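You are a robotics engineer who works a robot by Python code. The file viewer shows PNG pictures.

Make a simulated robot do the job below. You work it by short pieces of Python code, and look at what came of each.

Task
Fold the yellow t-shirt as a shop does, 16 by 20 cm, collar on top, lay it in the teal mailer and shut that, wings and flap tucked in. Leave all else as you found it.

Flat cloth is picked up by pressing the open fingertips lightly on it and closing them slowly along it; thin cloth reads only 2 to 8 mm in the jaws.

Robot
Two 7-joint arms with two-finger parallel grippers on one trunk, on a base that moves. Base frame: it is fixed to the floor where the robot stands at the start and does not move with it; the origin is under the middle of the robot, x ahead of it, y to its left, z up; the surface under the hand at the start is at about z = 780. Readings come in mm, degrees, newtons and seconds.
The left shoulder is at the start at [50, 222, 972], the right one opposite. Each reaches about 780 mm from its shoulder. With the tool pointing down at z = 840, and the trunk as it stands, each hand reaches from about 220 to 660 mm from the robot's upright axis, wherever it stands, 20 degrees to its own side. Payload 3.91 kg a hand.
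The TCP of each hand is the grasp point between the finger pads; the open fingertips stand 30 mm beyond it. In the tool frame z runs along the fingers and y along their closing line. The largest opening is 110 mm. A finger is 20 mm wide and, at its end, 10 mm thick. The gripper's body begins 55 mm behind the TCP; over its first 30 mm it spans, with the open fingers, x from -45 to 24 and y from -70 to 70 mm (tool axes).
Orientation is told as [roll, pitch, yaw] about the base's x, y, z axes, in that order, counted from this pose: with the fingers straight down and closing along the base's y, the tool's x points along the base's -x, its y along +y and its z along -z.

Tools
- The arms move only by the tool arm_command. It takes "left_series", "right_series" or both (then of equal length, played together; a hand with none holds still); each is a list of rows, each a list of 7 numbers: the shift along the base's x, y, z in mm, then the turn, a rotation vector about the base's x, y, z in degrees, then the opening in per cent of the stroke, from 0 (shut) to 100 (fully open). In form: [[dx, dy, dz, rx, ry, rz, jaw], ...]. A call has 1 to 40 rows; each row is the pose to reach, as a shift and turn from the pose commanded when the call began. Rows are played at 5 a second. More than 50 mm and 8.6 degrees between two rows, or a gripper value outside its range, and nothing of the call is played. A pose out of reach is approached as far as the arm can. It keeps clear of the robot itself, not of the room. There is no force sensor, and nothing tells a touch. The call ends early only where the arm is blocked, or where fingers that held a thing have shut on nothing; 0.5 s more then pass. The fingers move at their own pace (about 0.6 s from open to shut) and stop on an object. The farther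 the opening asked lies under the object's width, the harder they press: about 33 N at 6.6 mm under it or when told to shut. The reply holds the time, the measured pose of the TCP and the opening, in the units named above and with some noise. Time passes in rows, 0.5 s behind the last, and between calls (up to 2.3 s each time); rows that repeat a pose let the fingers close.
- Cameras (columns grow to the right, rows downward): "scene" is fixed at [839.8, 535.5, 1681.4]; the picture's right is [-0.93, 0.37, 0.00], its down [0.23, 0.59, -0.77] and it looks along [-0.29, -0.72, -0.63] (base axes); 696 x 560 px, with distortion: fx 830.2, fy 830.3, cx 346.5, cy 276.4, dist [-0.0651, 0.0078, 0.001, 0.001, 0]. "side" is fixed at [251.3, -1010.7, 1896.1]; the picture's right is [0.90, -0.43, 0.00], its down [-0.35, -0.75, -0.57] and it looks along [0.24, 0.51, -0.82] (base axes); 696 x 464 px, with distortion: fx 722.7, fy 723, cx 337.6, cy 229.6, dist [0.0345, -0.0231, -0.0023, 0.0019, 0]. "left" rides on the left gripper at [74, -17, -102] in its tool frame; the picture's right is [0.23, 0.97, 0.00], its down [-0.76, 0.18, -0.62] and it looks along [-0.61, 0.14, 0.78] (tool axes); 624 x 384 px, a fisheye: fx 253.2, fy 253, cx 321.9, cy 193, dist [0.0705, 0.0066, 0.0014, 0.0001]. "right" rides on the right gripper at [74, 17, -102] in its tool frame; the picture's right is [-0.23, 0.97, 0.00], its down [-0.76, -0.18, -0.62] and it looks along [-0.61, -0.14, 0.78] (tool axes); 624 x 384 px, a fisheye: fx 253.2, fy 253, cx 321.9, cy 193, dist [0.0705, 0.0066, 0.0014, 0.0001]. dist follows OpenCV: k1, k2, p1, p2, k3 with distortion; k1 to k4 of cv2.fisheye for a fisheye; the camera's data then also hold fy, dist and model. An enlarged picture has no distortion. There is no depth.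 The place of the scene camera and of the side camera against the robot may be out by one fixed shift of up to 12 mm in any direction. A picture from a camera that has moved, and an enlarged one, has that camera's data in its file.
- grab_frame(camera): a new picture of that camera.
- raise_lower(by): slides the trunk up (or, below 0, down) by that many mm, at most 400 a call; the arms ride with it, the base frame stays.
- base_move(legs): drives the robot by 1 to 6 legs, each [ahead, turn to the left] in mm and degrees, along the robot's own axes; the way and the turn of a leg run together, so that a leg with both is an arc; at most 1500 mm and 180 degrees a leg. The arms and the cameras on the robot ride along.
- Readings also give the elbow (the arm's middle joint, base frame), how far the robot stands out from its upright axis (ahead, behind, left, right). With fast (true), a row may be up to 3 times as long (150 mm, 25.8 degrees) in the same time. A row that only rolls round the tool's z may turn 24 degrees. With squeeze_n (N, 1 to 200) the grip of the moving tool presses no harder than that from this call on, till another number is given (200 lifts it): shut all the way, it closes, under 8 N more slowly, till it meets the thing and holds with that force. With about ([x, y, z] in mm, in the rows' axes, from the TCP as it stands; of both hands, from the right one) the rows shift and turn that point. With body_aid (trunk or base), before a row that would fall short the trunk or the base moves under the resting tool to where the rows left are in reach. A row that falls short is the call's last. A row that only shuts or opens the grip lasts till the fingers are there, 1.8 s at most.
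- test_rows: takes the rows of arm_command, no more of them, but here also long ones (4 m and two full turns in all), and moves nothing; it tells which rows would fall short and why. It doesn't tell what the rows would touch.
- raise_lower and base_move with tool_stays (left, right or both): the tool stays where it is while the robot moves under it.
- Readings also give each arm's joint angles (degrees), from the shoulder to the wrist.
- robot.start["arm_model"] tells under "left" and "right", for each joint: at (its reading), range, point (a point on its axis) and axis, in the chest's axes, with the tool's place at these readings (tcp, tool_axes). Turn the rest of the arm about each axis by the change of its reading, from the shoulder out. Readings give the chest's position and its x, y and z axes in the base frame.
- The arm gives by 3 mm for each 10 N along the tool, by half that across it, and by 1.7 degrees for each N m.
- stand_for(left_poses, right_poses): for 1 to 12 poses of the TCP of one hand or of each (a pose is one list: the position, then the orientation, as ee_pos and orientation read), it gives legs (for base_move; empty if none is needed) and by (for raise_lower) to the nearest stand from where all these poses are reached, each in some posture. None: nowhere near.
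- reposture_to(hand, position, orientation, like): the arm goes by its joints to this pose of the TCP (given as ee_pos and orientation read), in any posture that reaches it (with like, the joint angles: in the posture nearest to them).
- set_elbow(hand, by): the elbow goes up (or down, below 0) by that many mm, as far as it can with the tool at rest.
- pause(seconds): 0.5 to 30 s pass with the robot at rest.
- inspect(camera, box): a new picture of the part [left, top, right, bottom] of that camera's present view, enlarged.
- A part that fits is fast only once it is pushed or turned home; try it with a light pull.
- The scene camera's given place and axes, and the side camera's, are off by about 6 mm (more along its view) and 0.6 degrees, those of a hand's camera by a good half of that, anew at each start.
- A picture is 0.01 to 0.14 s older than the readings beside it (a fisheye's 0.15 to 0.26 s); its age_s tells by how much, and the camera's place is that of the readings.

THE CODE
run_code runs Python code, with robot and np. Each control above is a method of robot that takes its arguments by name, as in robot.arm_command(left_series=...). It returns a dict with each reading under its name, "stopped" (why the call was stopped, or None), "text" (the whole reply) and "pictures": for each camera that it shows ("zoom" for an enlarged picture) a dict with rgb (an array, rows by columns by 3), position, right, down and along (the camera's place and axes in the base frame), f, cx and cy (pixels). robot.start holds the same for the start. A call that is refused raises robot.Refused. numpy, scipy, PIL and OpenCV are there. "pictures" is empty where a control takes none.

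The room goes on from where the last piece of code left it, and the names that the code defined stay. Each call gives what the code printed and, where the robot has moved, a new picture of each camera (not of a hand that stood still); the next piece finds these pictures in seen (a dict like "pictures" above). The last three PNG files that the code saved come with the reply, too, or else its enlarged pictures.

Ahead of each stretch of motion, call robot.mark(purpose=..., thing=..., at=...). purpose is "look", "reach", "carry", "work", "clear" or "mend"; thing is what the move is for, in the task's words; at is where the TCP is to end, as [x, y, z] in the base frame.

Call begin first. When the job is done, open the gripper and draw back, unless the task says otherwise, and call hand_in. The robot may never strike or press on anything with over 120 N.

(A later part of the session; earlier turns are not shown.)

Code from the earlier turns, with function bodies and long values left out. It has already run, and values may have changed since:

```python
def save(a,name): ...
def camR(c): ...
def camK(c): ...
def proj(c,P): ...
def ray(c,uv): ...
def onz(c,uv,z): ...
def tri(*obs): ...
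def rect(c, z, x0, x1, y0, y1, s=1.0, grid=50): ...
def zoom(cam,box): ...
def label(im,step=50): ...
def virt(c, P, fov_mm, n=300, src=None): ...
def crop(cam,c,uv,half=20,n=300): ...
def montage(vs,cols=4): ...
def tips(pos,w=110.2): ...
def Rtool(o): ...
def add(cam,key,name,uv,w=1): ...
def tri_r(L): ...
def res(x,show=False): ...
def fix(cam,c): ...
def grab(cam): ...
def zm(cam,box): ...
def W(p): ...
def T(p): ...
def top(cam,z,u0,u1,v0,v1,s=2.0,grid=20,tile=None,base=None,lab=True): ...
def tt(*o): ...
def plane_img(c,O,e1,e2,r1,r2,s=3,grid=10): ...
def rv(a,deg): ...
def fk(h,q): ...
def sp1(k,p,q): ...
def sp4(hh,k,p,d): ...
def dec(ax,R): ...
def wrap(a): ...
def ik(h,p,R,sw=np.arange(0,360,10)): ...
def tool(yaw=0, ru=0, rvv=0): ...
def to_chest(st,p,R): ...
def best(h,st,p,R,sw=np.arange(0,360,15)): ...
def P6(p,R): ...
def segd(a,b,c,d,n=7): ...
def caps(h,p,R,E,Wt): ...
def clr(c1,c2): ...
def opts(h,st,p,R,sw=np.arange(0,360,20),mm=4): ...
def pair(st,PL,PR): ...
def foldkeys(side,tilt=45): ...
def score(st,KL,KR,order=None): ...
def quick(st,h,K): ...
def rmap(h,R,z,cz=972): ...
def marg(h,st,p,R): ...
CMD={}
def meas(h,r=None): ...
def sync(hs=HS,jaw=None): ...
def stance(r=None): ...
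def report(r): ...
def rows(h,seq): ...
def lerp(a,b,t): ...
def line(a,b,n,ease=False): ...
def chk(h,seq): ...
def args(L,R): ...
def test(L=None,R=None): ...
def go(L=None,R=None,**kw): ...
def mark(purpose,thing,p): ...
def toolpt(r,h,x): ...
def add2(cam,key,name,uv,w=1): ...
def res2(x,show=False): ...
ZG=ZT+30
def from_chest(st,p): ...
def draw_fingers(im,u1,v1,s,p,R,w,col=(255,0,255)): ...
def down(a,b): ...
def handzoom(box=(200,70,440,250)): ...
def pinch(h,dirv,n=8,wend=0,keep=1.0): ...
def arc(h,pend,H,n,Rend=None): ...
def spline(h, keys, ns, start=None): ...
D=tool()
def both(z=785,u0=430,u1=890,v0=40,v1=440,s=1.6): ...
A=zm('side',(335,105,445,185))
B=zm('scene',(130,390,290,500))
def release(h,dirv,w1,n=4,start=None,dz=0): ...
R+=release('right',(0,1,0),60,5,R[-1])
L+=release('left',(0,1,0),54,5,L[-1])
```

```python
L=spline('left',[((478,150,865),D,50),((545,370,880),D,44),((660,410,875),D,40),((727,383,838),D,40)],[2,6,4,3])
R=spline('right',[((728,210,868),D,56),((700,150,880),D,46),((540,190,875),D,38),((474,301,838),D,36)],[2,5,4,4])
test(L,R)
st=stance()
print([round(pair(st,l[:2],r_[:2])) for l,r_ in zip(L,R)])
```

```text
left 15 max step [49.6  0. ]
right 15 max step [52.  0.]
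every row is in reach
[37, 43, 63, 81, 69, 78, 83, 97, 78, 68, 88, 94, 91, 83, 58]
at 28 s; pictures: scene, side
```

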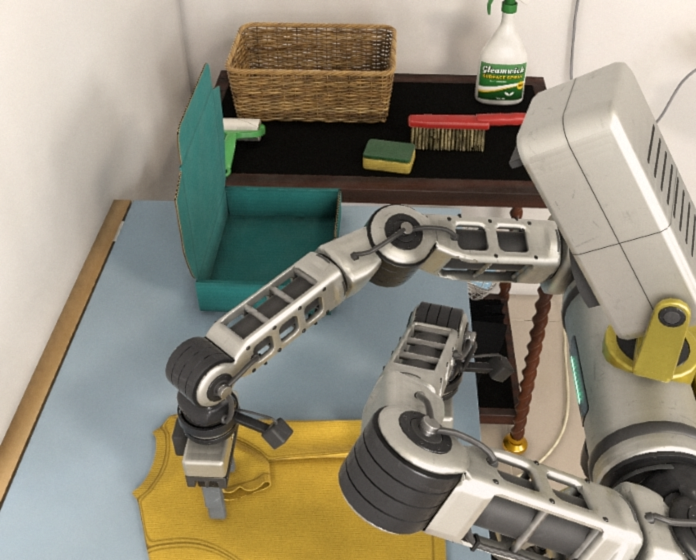

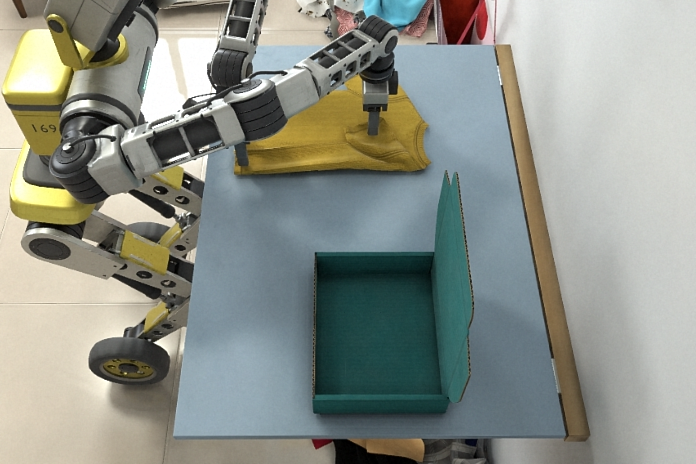

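```python
L=spline('left',[((478,150,865),D,50),((545,370,880),D,44),((660,410,875),D,40),((727,383,838),D,40)],[2,7,4,3])
R=spline('right',[((728,210,868),D,56),((700,150,880),D,46),((540,190,875),D,38),((474,301,838),D,36)],[2,5,5,4])
print(chk('left',L),chk('right',R))
mark('reach','yellow t-shirt',(727,383,ZG))
r=go(L,R)
a=draw_fingers(top('right',782.5,430,550,240,360,5,grid=10,tile=160),550,360,5,*meas('right'))
b=draw_fingers(top('left',784,660,780,310,430,5,grid=10,tile=160),780,430,5,*meas('left'))
save(np.hstack([b,a]),'a.png'); save(both(787),'b.png')
```

```text
[42.1  0. ] [40.9  0. ]
t 31.7 stopped None stance (np.float64(199.6), np.float64(168.5), np.float64(-1.1), np.float64(972.3))
  left [727.1 382.3 837.9] z [-0. -0. -1.] y [-0.  1. -0.] w 41.0  cmd-err [ 0.1 -0.7 -0.1] [-0.2  0.1  0.1] q [110, 37, -111, 79, -73, 85, -140]
  right [473.2 301.3 837.6] z [ 0. -0. -1.] y [ 0.  1. -0.] w 34.9  cmd-err [-0.8  0.3 -0.4] [-0.2 -0.1 -0.1] q [125, -14, -105, 95, -55, 67, -84]
  >> ["left joints allow a turn about the tool's z of: [30.0, -320.0]", "right joints allow a turn about the tool's z of: [80.0, -90.0]"]
at 32 s; pictures: scene, right, left, side, a.png, b.png
```

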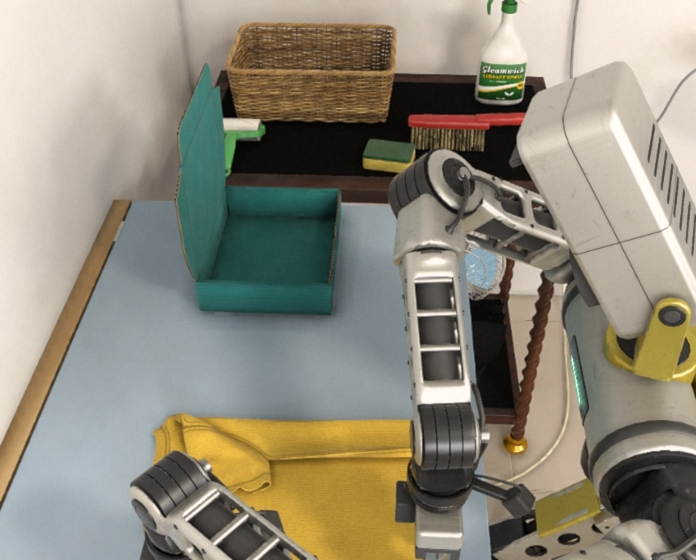

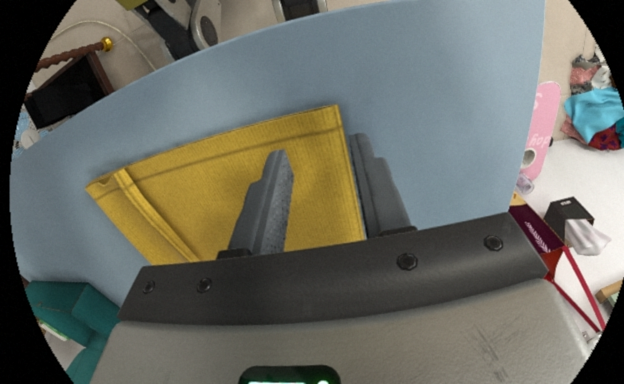

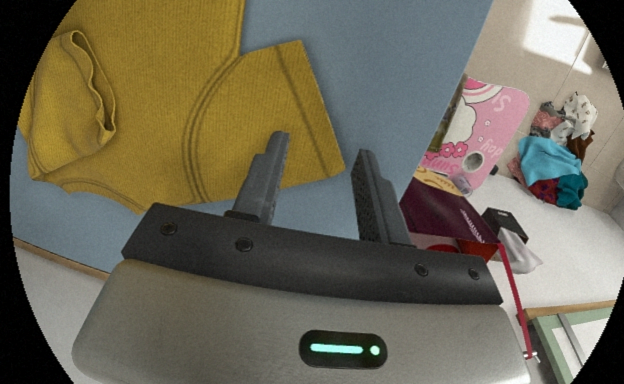

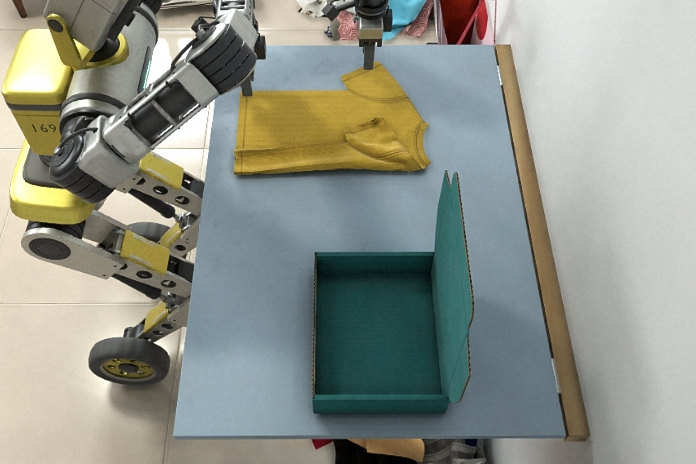

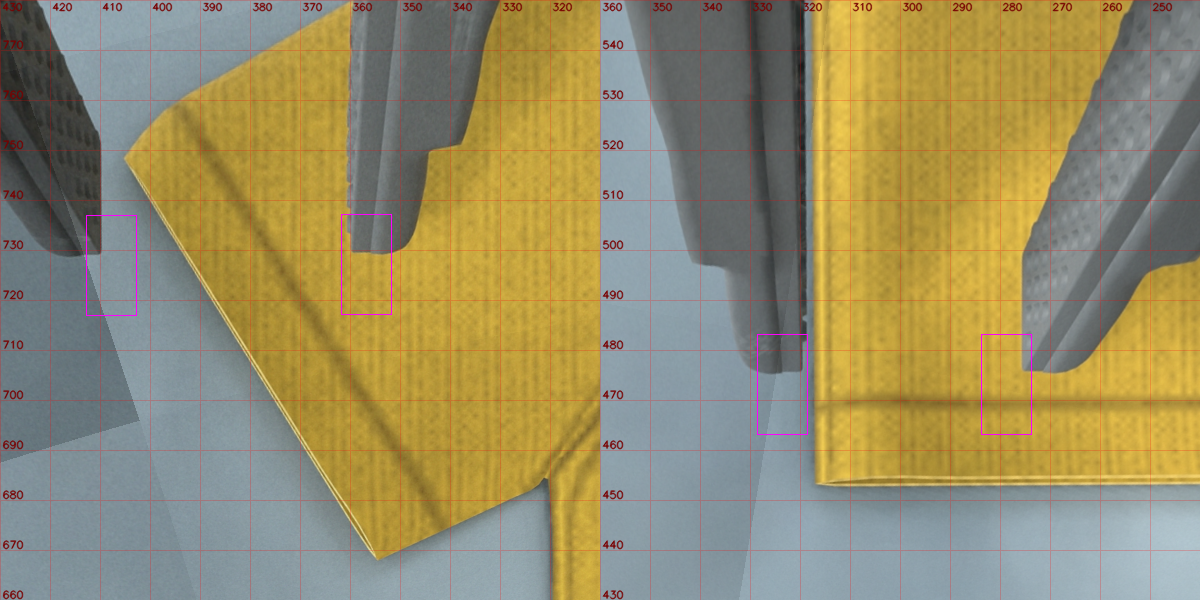

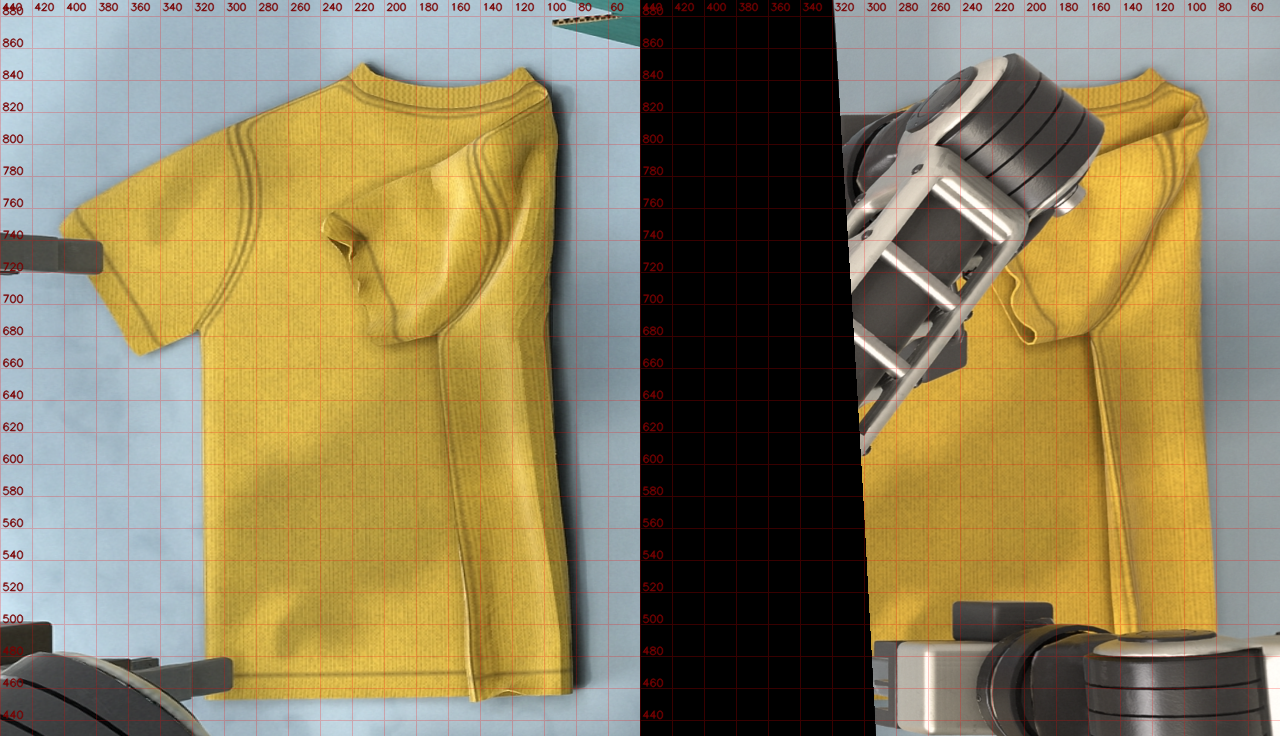

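```python
pR=((474,303.5,ZG-0.3),D,36); pL=((727,383,ZG-0.2),D,40)
L=down(CMD['left'],pL); R=down(CMD['right'],pR)
def pinch2(start,dirv,n=8,keep=1.0,wstop=4):
    p,R,w=start; return [(np.array(p,float)+np.array(dirv,float)*keep*(w-max(w*(1-k/n),wstop))/2,R,w*(1-k/n)) for k in range(1,n+1)]
L+=[L[-1]]+pinch2(pL,(0,-1,0),keep=1.05); R+=[R[-1]]+pinch2(pR,(0,-1,0),keep=1.05)
r=go(L,R)
save(handzoom(),'a.png'); save(top('side',783,430,890,40,440,2.0,tile=200),'b.png')
```

```text
t 39.6 stopped None stance (np.float64(199.2), np.float64(168.5), np.float64(-1.1), np.float64(971.7))
  left [727.  363.9 812.4] z [ 0.  0. -1.] y [-0.  1.  0.] w 2.5  cmd-err [ 0.  -0.2  1.9] [0.  0.  0.2] q [107, 35, -111, 80, -74, 82, -138]
  right [473.6 288.1 812.6] z [ 0.01  0.   -1.  ] y [0. 1. 0.] w 4.7  cmd-err [-0.4  1.4  2.2] [ 0.1 -0.4 -0.2] q [124, -13, -109, 99, -57, 62, -83]
  >> ["left joints allow a turn about the tool's z of: [30.0, -320.0]", "right joints allow a turn about the tool's z of: [80.0, -90.0]"]
at 40 s; pictures: scene, right, left, side, a.png, b.png
```

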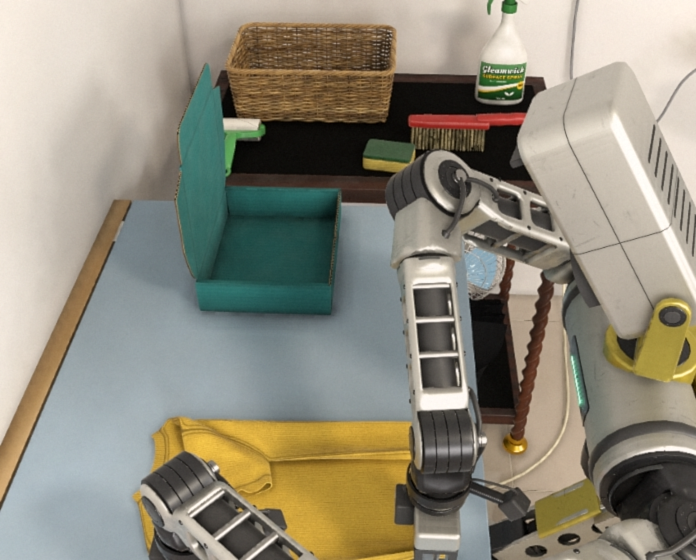

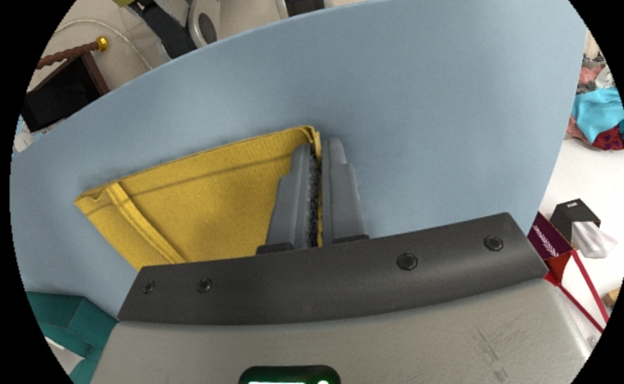

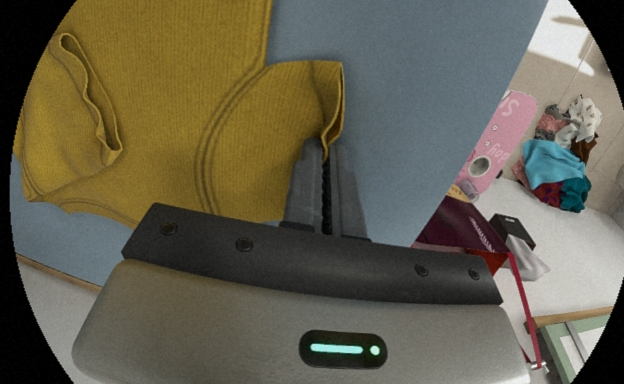

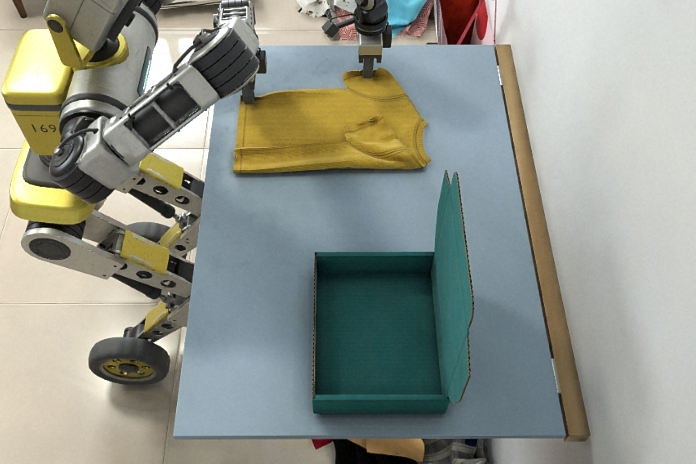

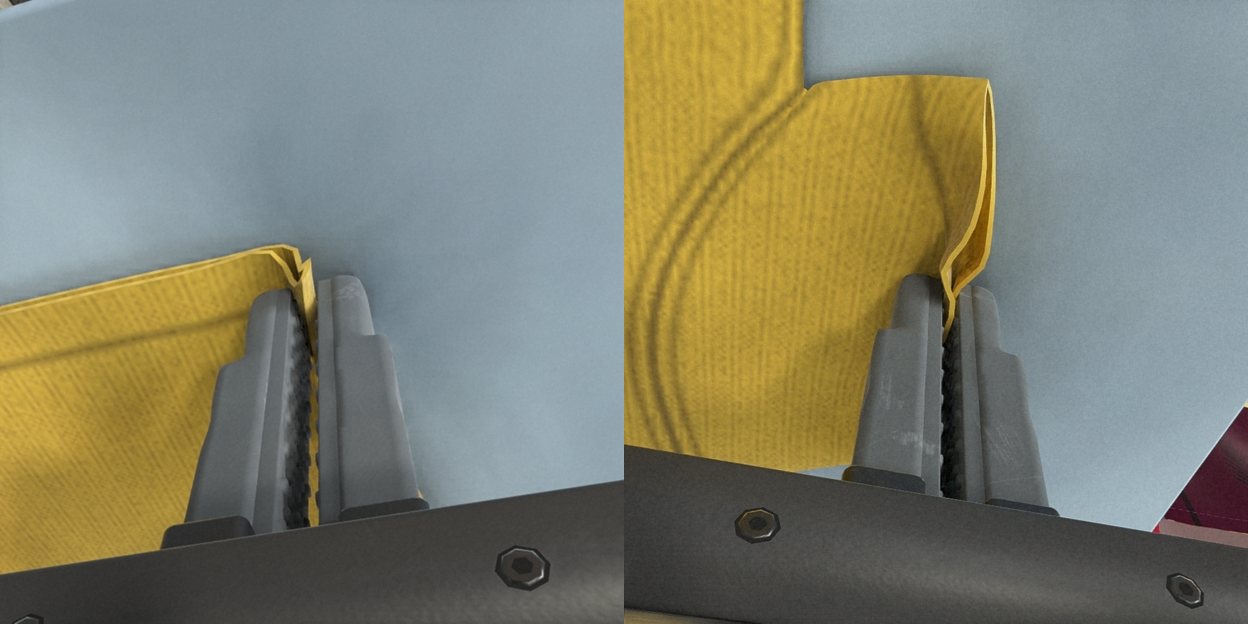

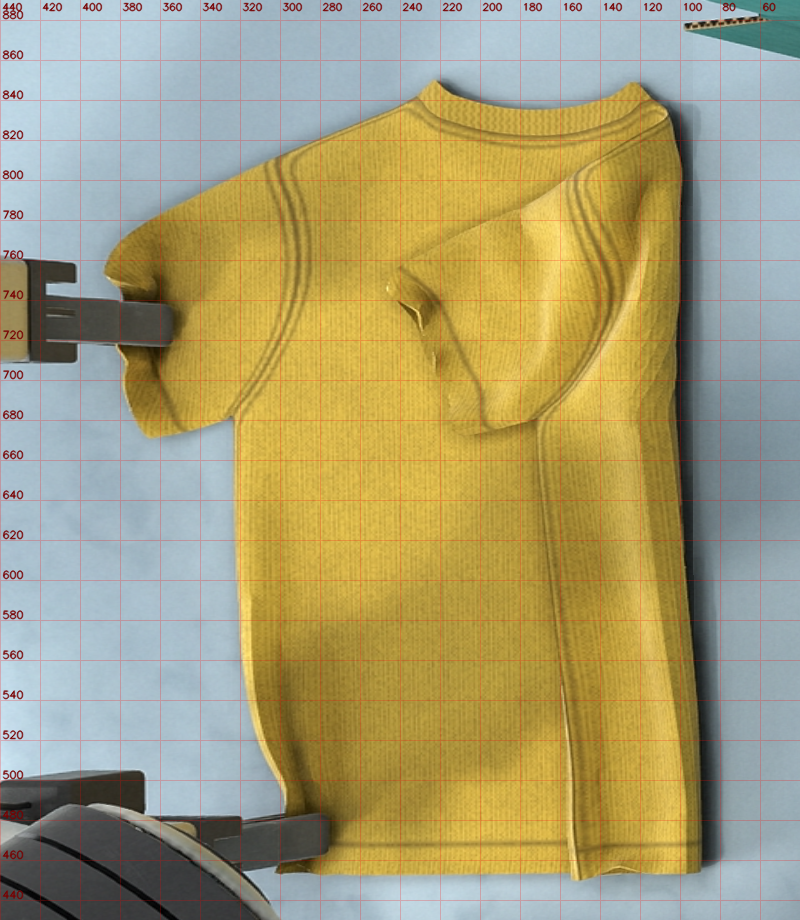

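```python
L=arc('left',(731,170,ZG+21),72,16); R=arc('right',(474,220,ZG+12),24,16)
tr=robot.test_rows(**args(L,R))['text']; print(tr)
assert tr.startswith('every')
mark('work','yellow t-shirt',L[-1][0])
r=go(L,R)
save(both(789,v1=360,s=1.9),'a.png')
save(handzoom((180,20,440,240)),'c.png')
```

```text
every row is in reach
t 43.2 stopped None stance (np.float64(199.6), np.float64(168.5), np.float64(-1.1), np.float64(972.0))
  left [731.2 169.8 831.8] z [-0. -0. -1.] y [-0.  1. -0.] w 2.5  cmd-err [ 0.2 -0.2  0.1] [-0.   0.1  0.2] q [104, 4, -106, 59, -70, 85, -127]
  right [473.7 219.9 823. ] z [ 0.01 -0.   -1.  ] y [ 0.  1. -0.] w 4.7  cmd-err [-0.3 -0.1  0.3] [-0.1 -0.3 -0.2] q [127, -1, -110, 112, -59, 61, -83]
  >> ["left joints allow a turn about the tool's z of: [40.0, -310.0]", "right joints allow a turn about the tool's z of: [120.0, -100.0]"]
at 43 s; pictures: scene, right, left, side, a.png, c.png
```

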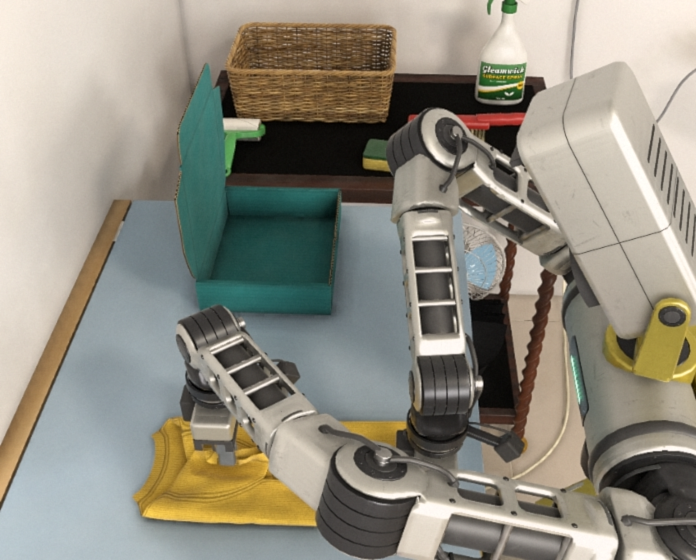

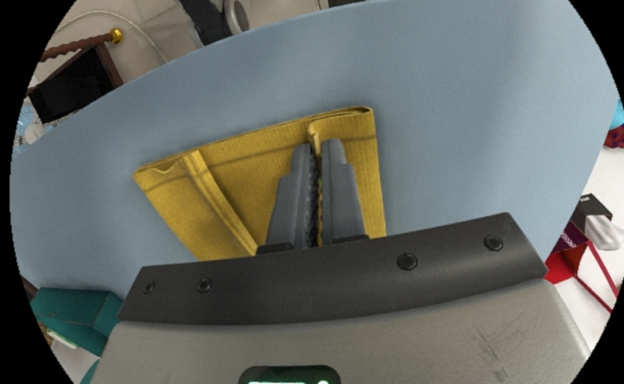

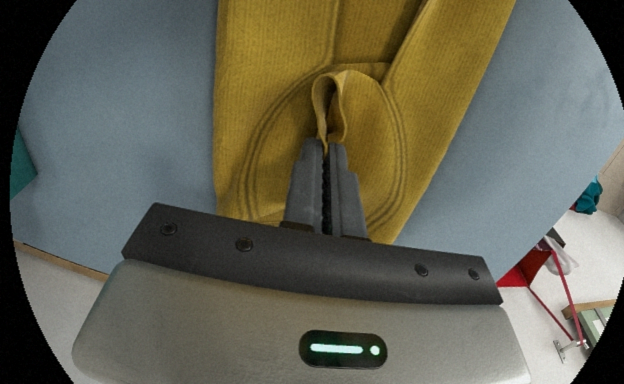

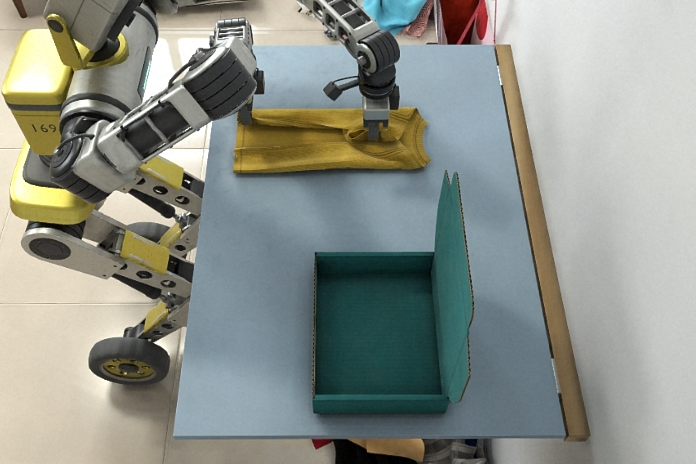

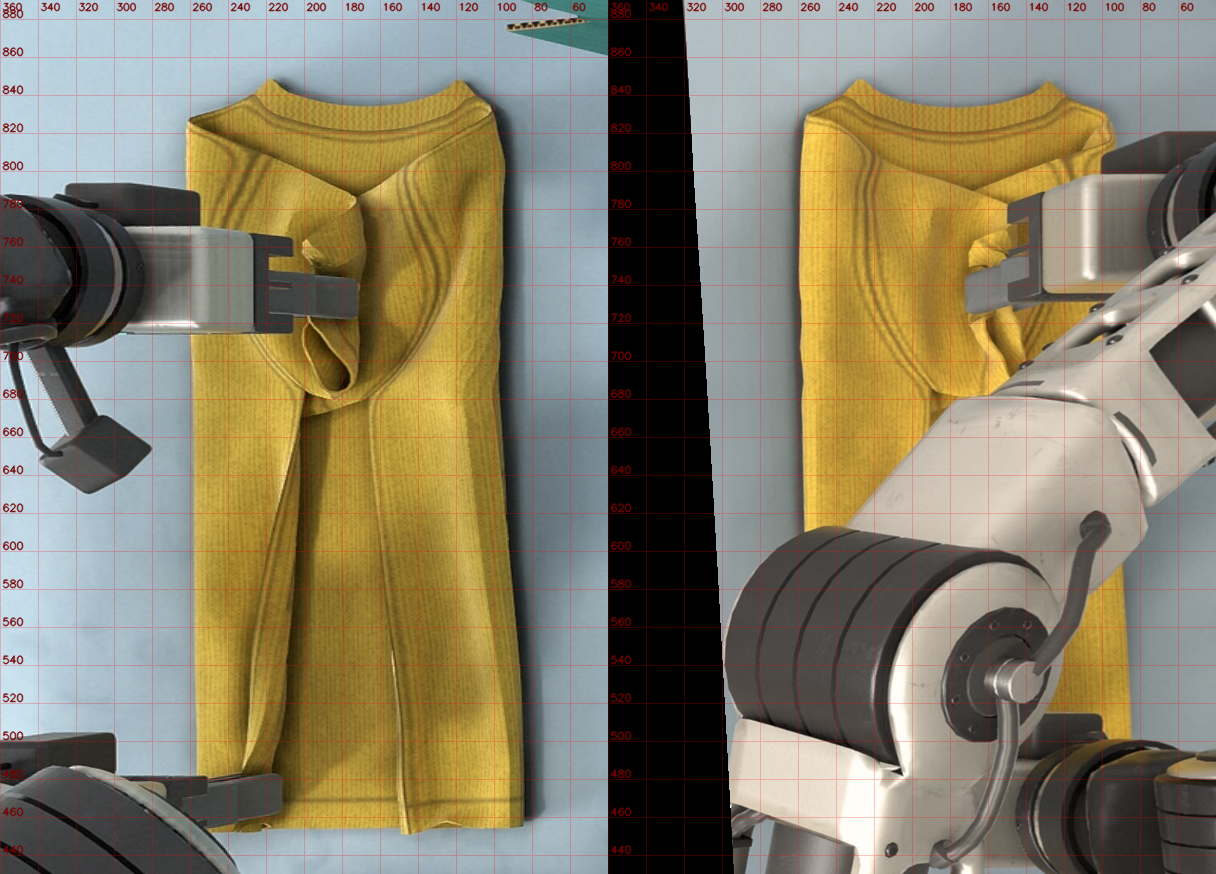

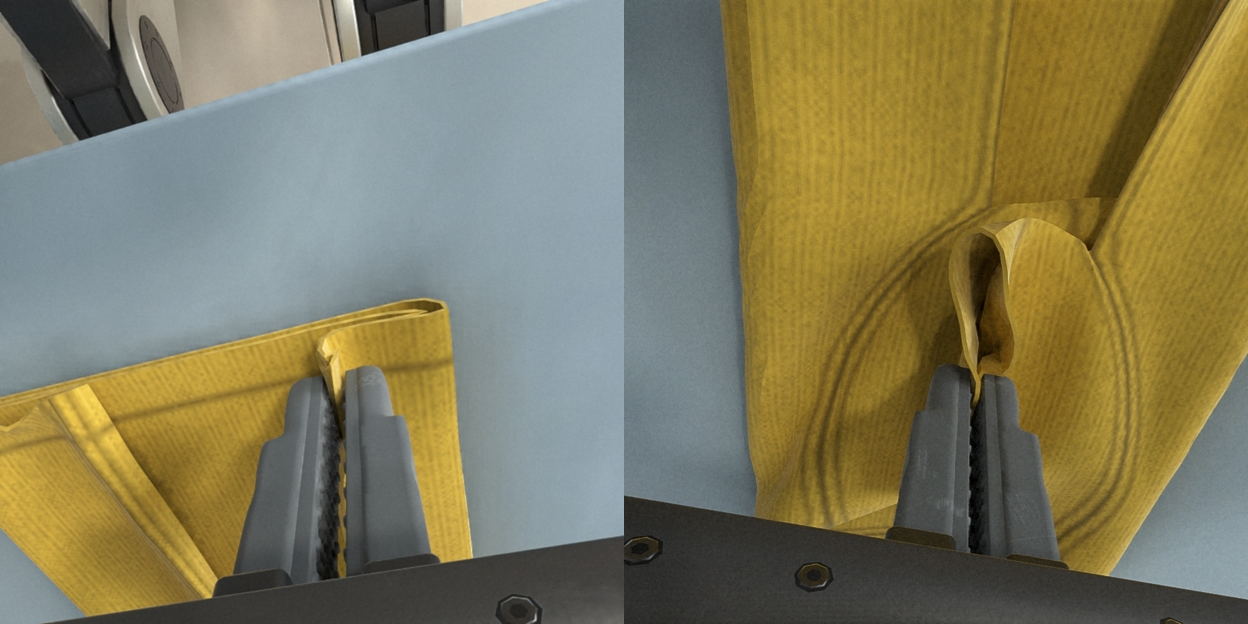

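```python
L=line(CMD['left'],((731,164,ZG+21),D,0),4); R=line(CMD['right'],((474,198,ZG+11),D,0),4)
mark('work','yellow t-shirt',R[-1][0])
L+=release('left',(0,-1,0),56,5,L[-1],dz=3); R+=release('right',(0,-1,0),50,5,R[-1])
r=go(L,R)
save(both(789,v1=360,s=1.9),'a.png')
save(handzoom((180,20,440,240)),'c.png')
```

```text
t 45.5 stopped None stance (np.float64(199.7), np.float64(168.5), np.float64(-1.1), np.float64(972.0))
  left [730.8 137.8 834.2] z [-0.  0. -1.] y [0. 1. 0.] w 55.4  cmd-err [-0.2 -0.2 -0.5] [ 0.1  0.2 -0.1] q [104, -2, -105, 52, -70, 86, -127]
  right [473.9 175.3 821.2] z [ 0.  0. -1.] y [0. 1. 0.] w 49.7  cmd-err [-0.1  0.3 -0.5] [ 0.1 -0.  -0.2] q [129, 7, -113, 120, -61, 59, -84]
  >> ["left joints allow a turn about the tool's z of: [40.0, -310.0]", "right joints allow a turn about the tool's z of: [140.0, -90.0]"]
at 45 s; pictures: scene, right, left, side, a.png, c.png
```

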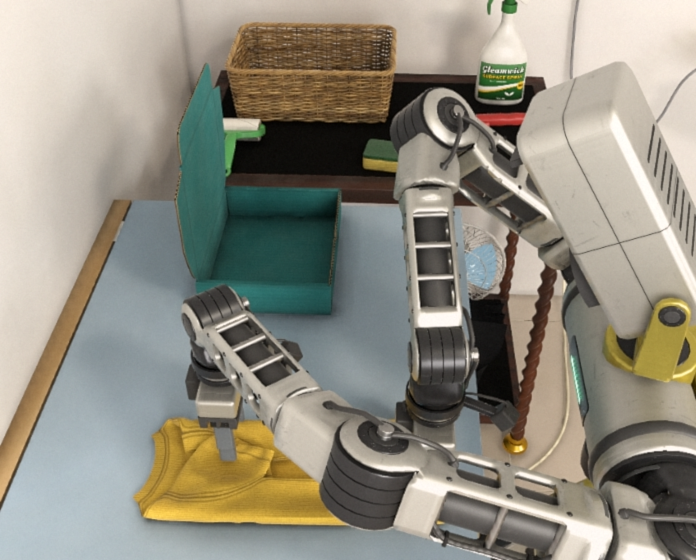

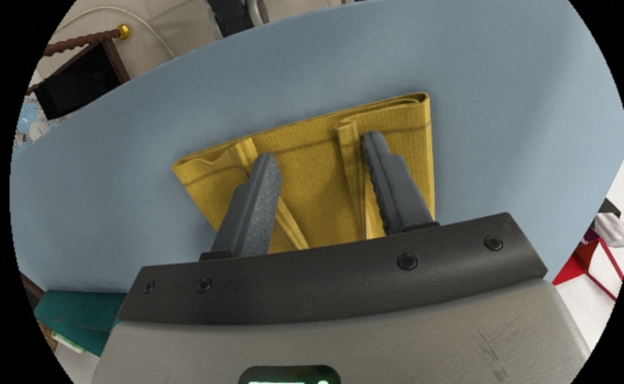

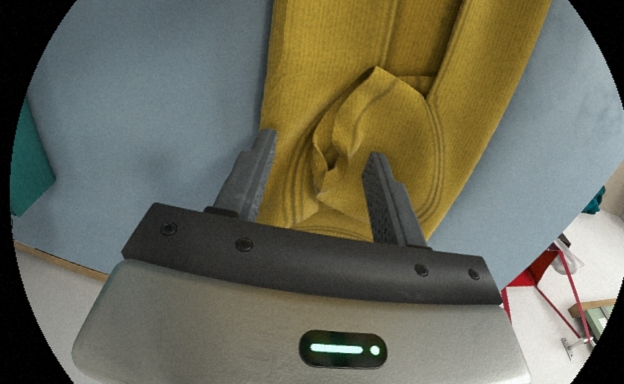

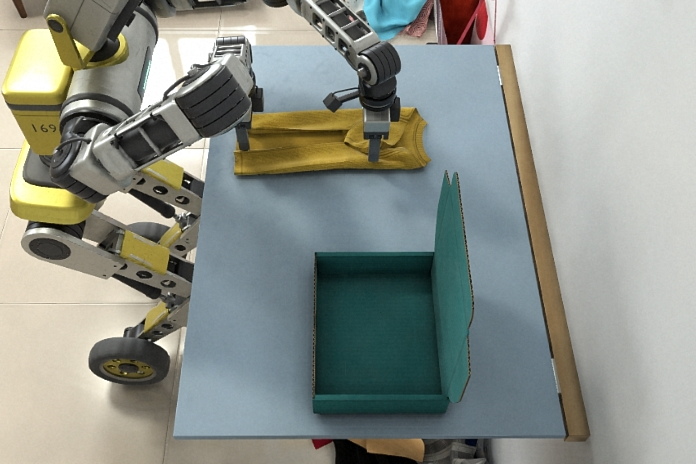

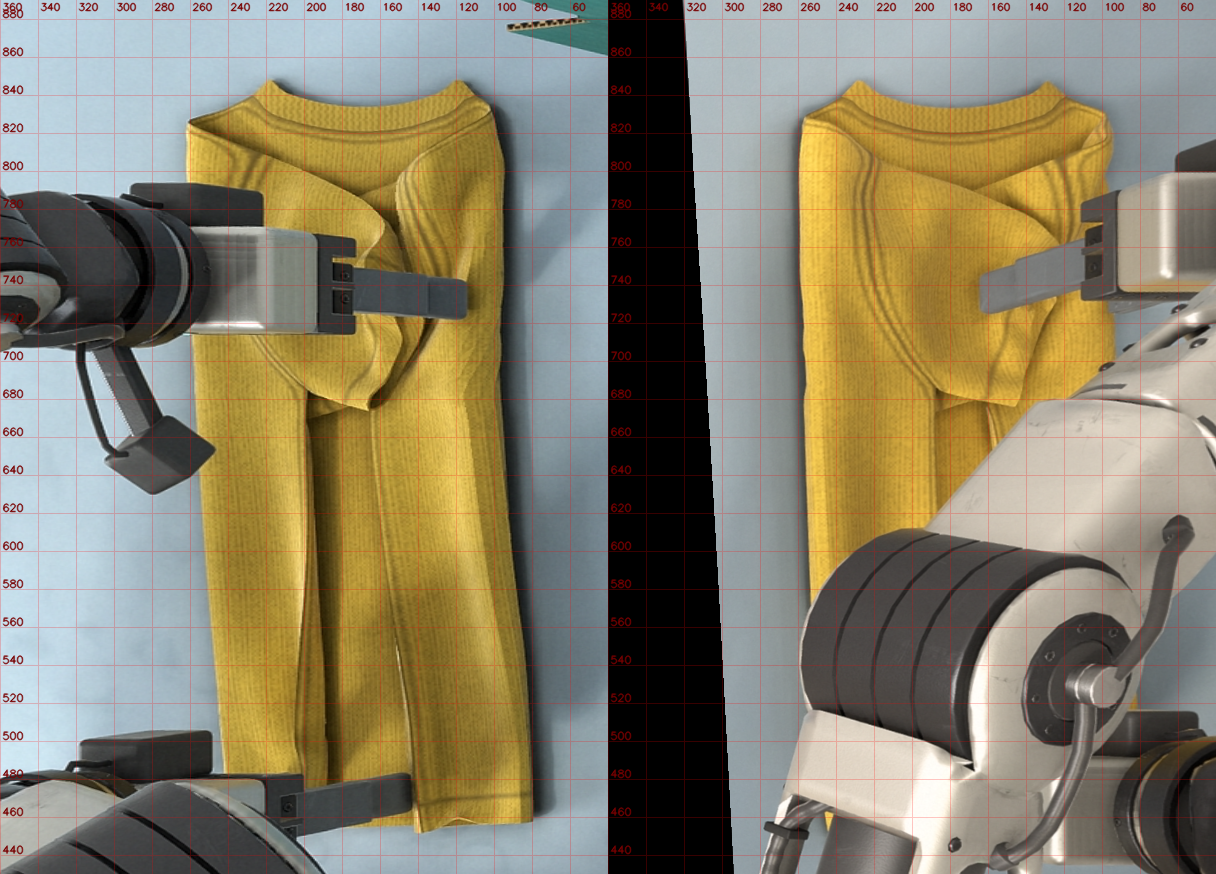

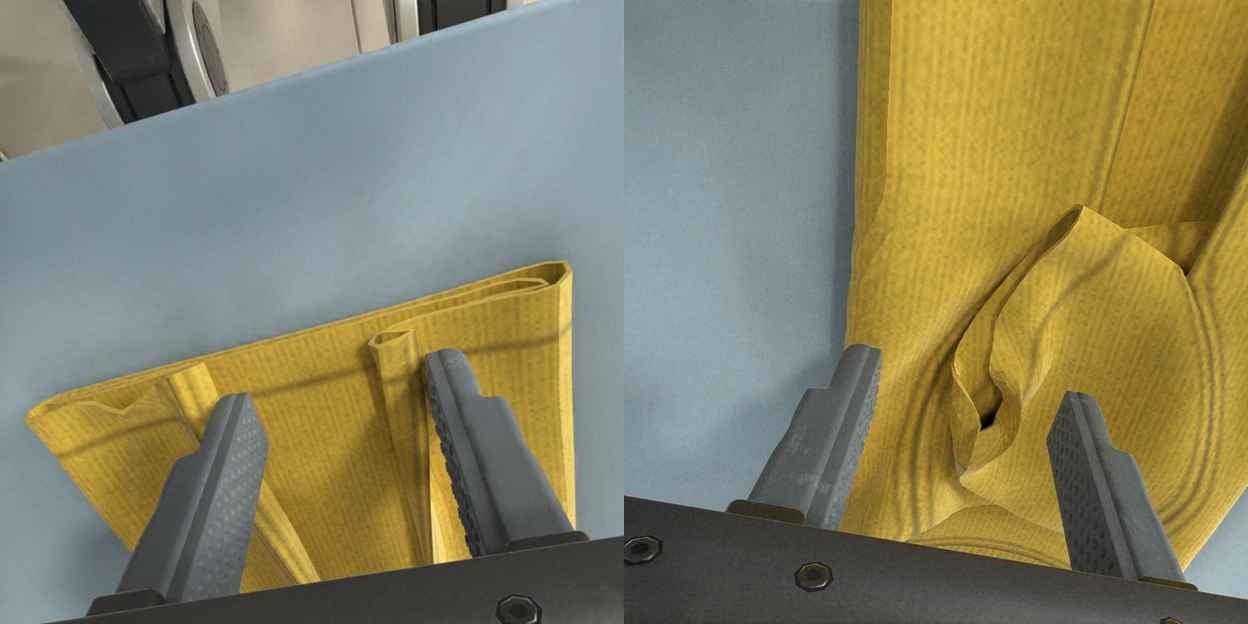

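```python
R=spline('right',[((474,168,ZG+12),D,34),((474,160,ZG+14),D,20),((474,158,ZG+50),D,26)],[2,2,2])
L=spline('left',[((731,128,ZG+25),D,38),((731,118,ZG+28),D,22),((733,120,ZG+65),D,28)],[2,2,2])
mark('work','yellow t-shirt',R[-3][0])
r=go(L,R)
save(both(789,v1=360,s=1.9),'a.png')
save(handzoom((180,20,440,240)),'c.png')
```

```text
t 47.1 stopped None stance (np.float64(199.7), np.float64(168.5), np.float64(-1.1), np.float64(972.0))
  left [732.5 119.6 875.6] z [ 0.  0. -1.] y [0. 1. 0.] w 28.4  cmd-err [-0.5 -0.4 -0.1] [ 0.1 -0.1 -0.2] q [106, -7, -103, 44, -68, 92, -130]
  right [473.9 158.3 861.3] z [ 0. -0. -1.] y [ 0.  1. -0.] w 25.6  cmd-err [-0.1  0.3  0.6] [-0.1 -0.1 -0.2] q [132, 13, -109, 121, -56, 65, -87]
  >> ["left joints allow a turn about the tool's z of: [40.0, -310.0]", "right joints allow a turn about the tool's z of: [160.0, -90.0]"]
at 47 s; pictures: scene, right, left, side, a.png, c.png
```

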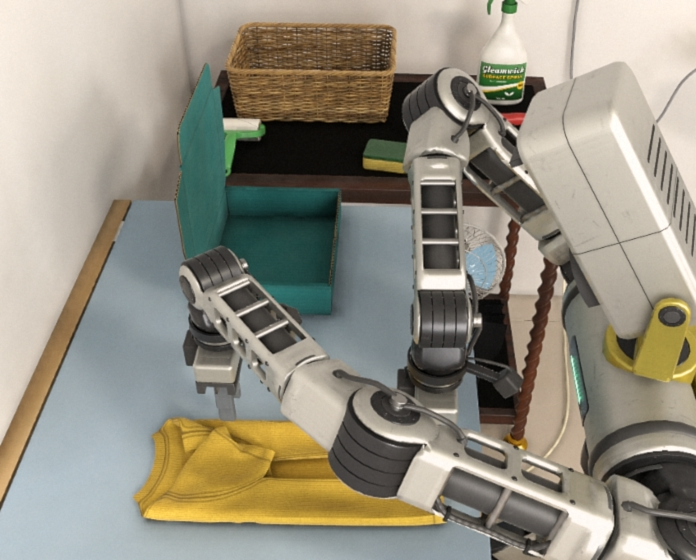

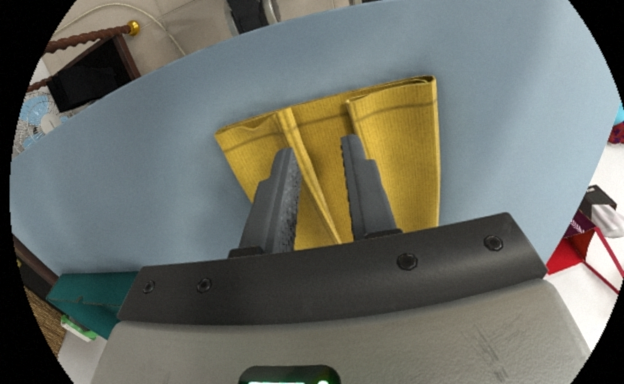

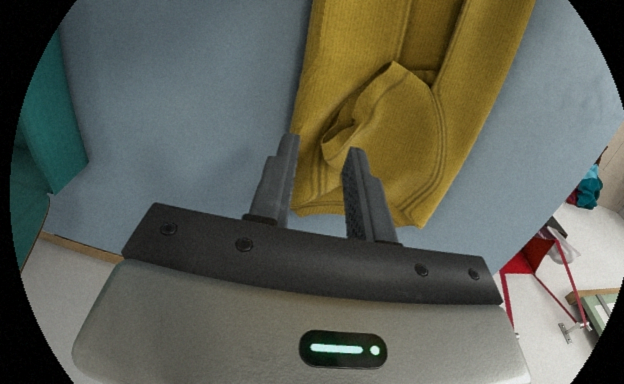

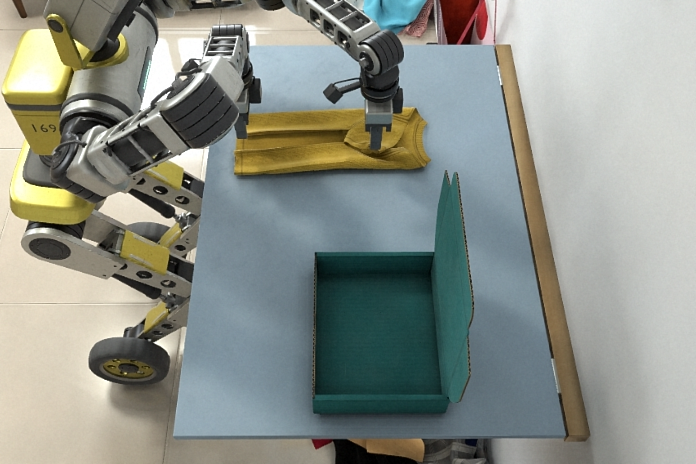

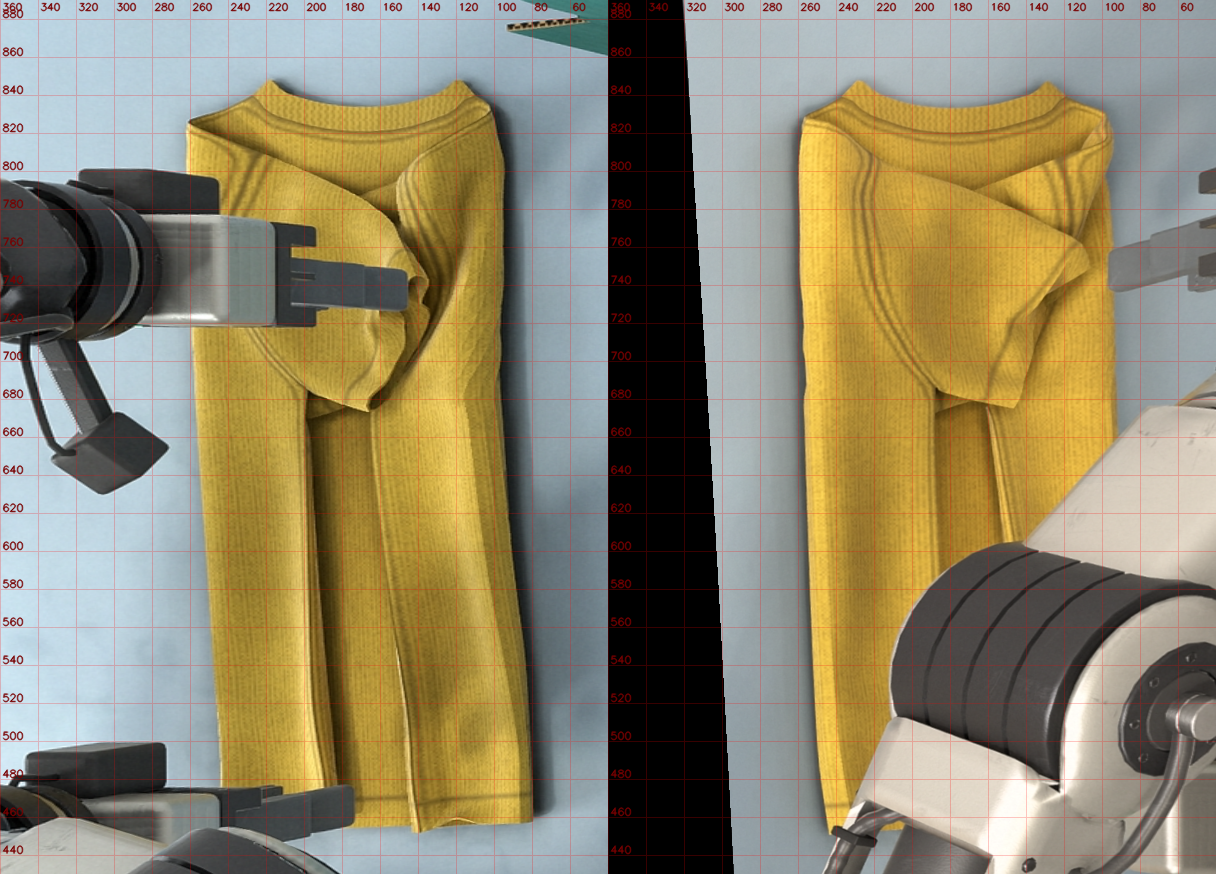

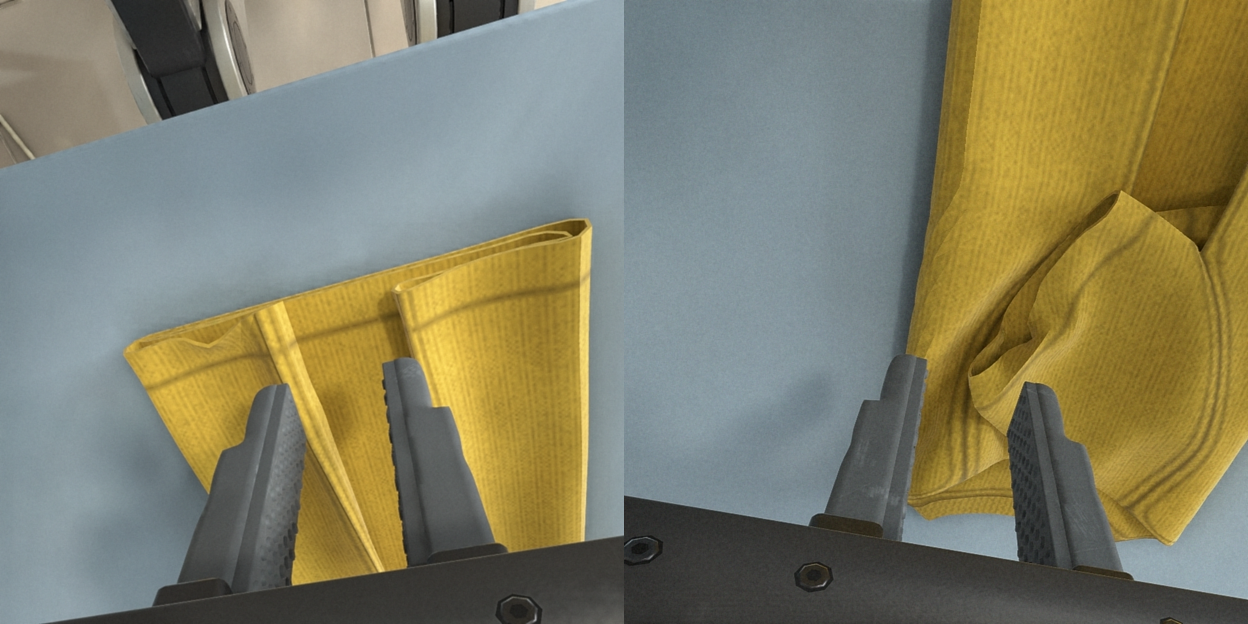

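```python
p,R,w=meas('left')
A=zm('side',(315,20,415,155)); B=zm('scene',(160,240,300,430))
def plane_tool(c,p,R,ax1,ax2,off,r1,r2,s=3):
    return plane_img(c,p+R@np.array(off,float),R@np.array(ax1,float),R@np.array(ax2,float),r1,r2,s=s,grid=20)
a=plane_tool(A,p,R,(1,0,0),(0,0,-1),(0,-17,0),(-80,140),(-50,260),2.6)
pr,Rr,wr=meas('right')
B=zm('scene',(380,280,540,440))
b=plane_tool(B,pr,Rr,(1,0,0),(0,0,-1),(0,17,0),(-80,140),(-50,260),2.6)
save(np.hstack([a,b]),'a.png')
c=grab('left')
def ontool(c,uv,p,R,axis,val):
    d=T(ray(c,uv)); o=T(c['position']); ol=R.T@(o-p); dl=d@R; return ol+dl*((val-ol[axis])/dl[:,axis])[:,None]
print('rail corners',ontool(c,[(155,203),(490,256)],p,R,2,-55).round())
```

```text
rail corners [[ 22. -55. -55.]
 [ 23.  58. -55.]]
at 47 s; pictures: a.png
```

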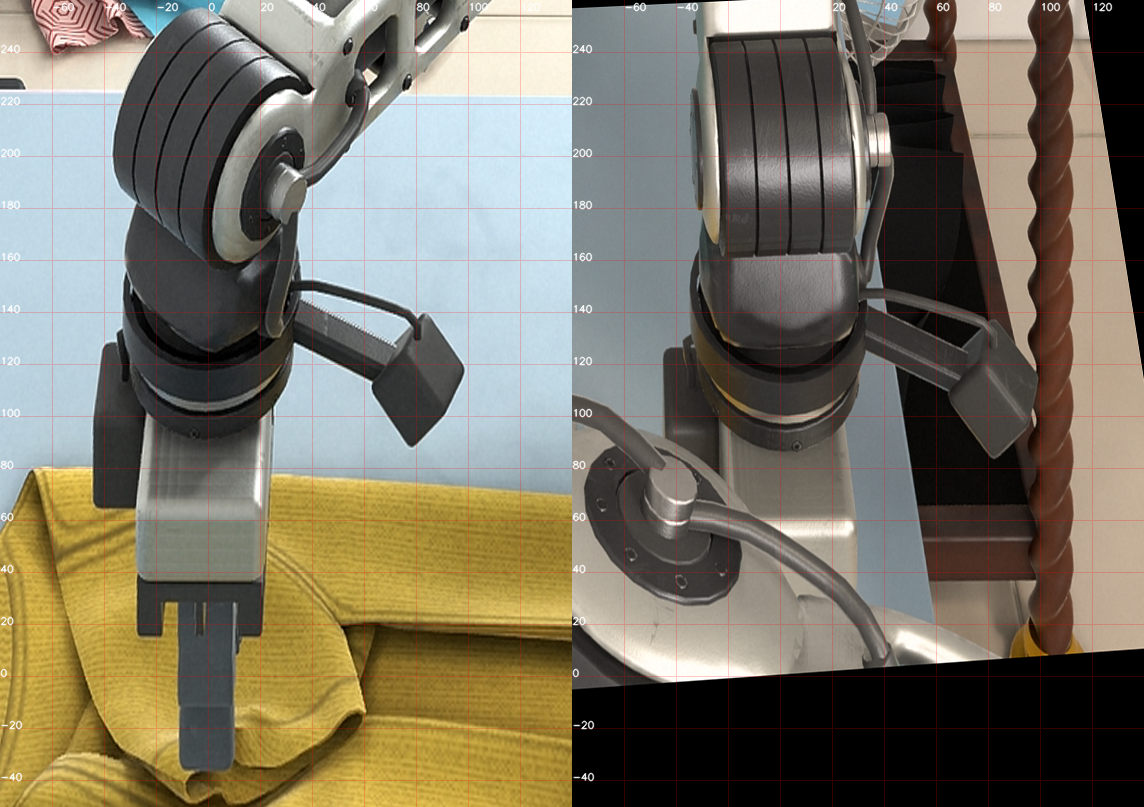

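```python
def at_tip(tip,R,w): return (np.array(tip,float)-30*R[:,2],R,w)
def tipof(s): return np.array(s[0])+30*s[1][:,2]
RL=tool(90,-17,-4); RR=tool(-90,17,-4)
print(RL.round(2),RR.round(2))
st=stance()
for cz in (972,1020,1070):
  s2=(st[0],st[1],st[2],cz)
  print(cz,[round(marg(h,s2,*at_tip(t,R,0)[:2])) for h,t,R in (('left',(469,225,784),RL),('right',(469,99,784),RR),('left',(500,228,860),RL),('right',(500,101,860),RR),('left',(600,235,930),RL),('right',(600,107,930),RR))])
for u0 in (260,290,310):
  s2=(u0,st[1],st[2],972)
  print(u0,[round(marg(h,s2,*at_tip(t,R,0)[:2])) for h,t,R in (('left',(790,240,808),RL),('right',(790,114,808),RR),('left',(835,240,808),RL),('right',(835,114,808),RR),('left',(640,235,925),RL),('right',(640,107,925),RR))])
hL=at_tip((469,225,815),RL,38); hR=at_tip((469,99,815),RR,38)
L=spline('left',[((660,250,885),tool(35,-8,0),34),((540,262,872),tool(75,-17,-3),38),hL],[5,5,4])
R=spline('right',[((485,85,868),tool(-35,10,0),34),((478,80,860),tool(-75,17,-3),38),hR],[5,5,4])
test(L,R)
print([round(pair(st,l[:2],r_[:2])) for l,r_ in zip(L,R)])
```

```text
[[-0.02 -1.    0.07]
 [-0.96  0.   -0.29]
 [ 0.29 -0.07 -0.95]] [[-0.02  1.    0.07]
 [ 0.96  0.    0.29]
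 [ 0.29  0.07 -0.95]]
972 [1, 2, 11, 12, 37, 38]
1020 [1, 2, 8, 9, 33, 35]
1070 [4, 4, 7, 8, 30, 32]
260 [41, 41, 42, 39, 32, 35]
290 [41, 43, 42, 40, 26, 28]
310 [42, 44, 40, 41, 22, 24]
left 14 max step [38.8  8.1]
right 14 max step [21.5  8. ]
every row is in reach
[84, 81, 75, 67, 60, 56, 50, 44, 37, 29, 26, 22, -999, -999]
at 47 s; pictures: scene, side
```

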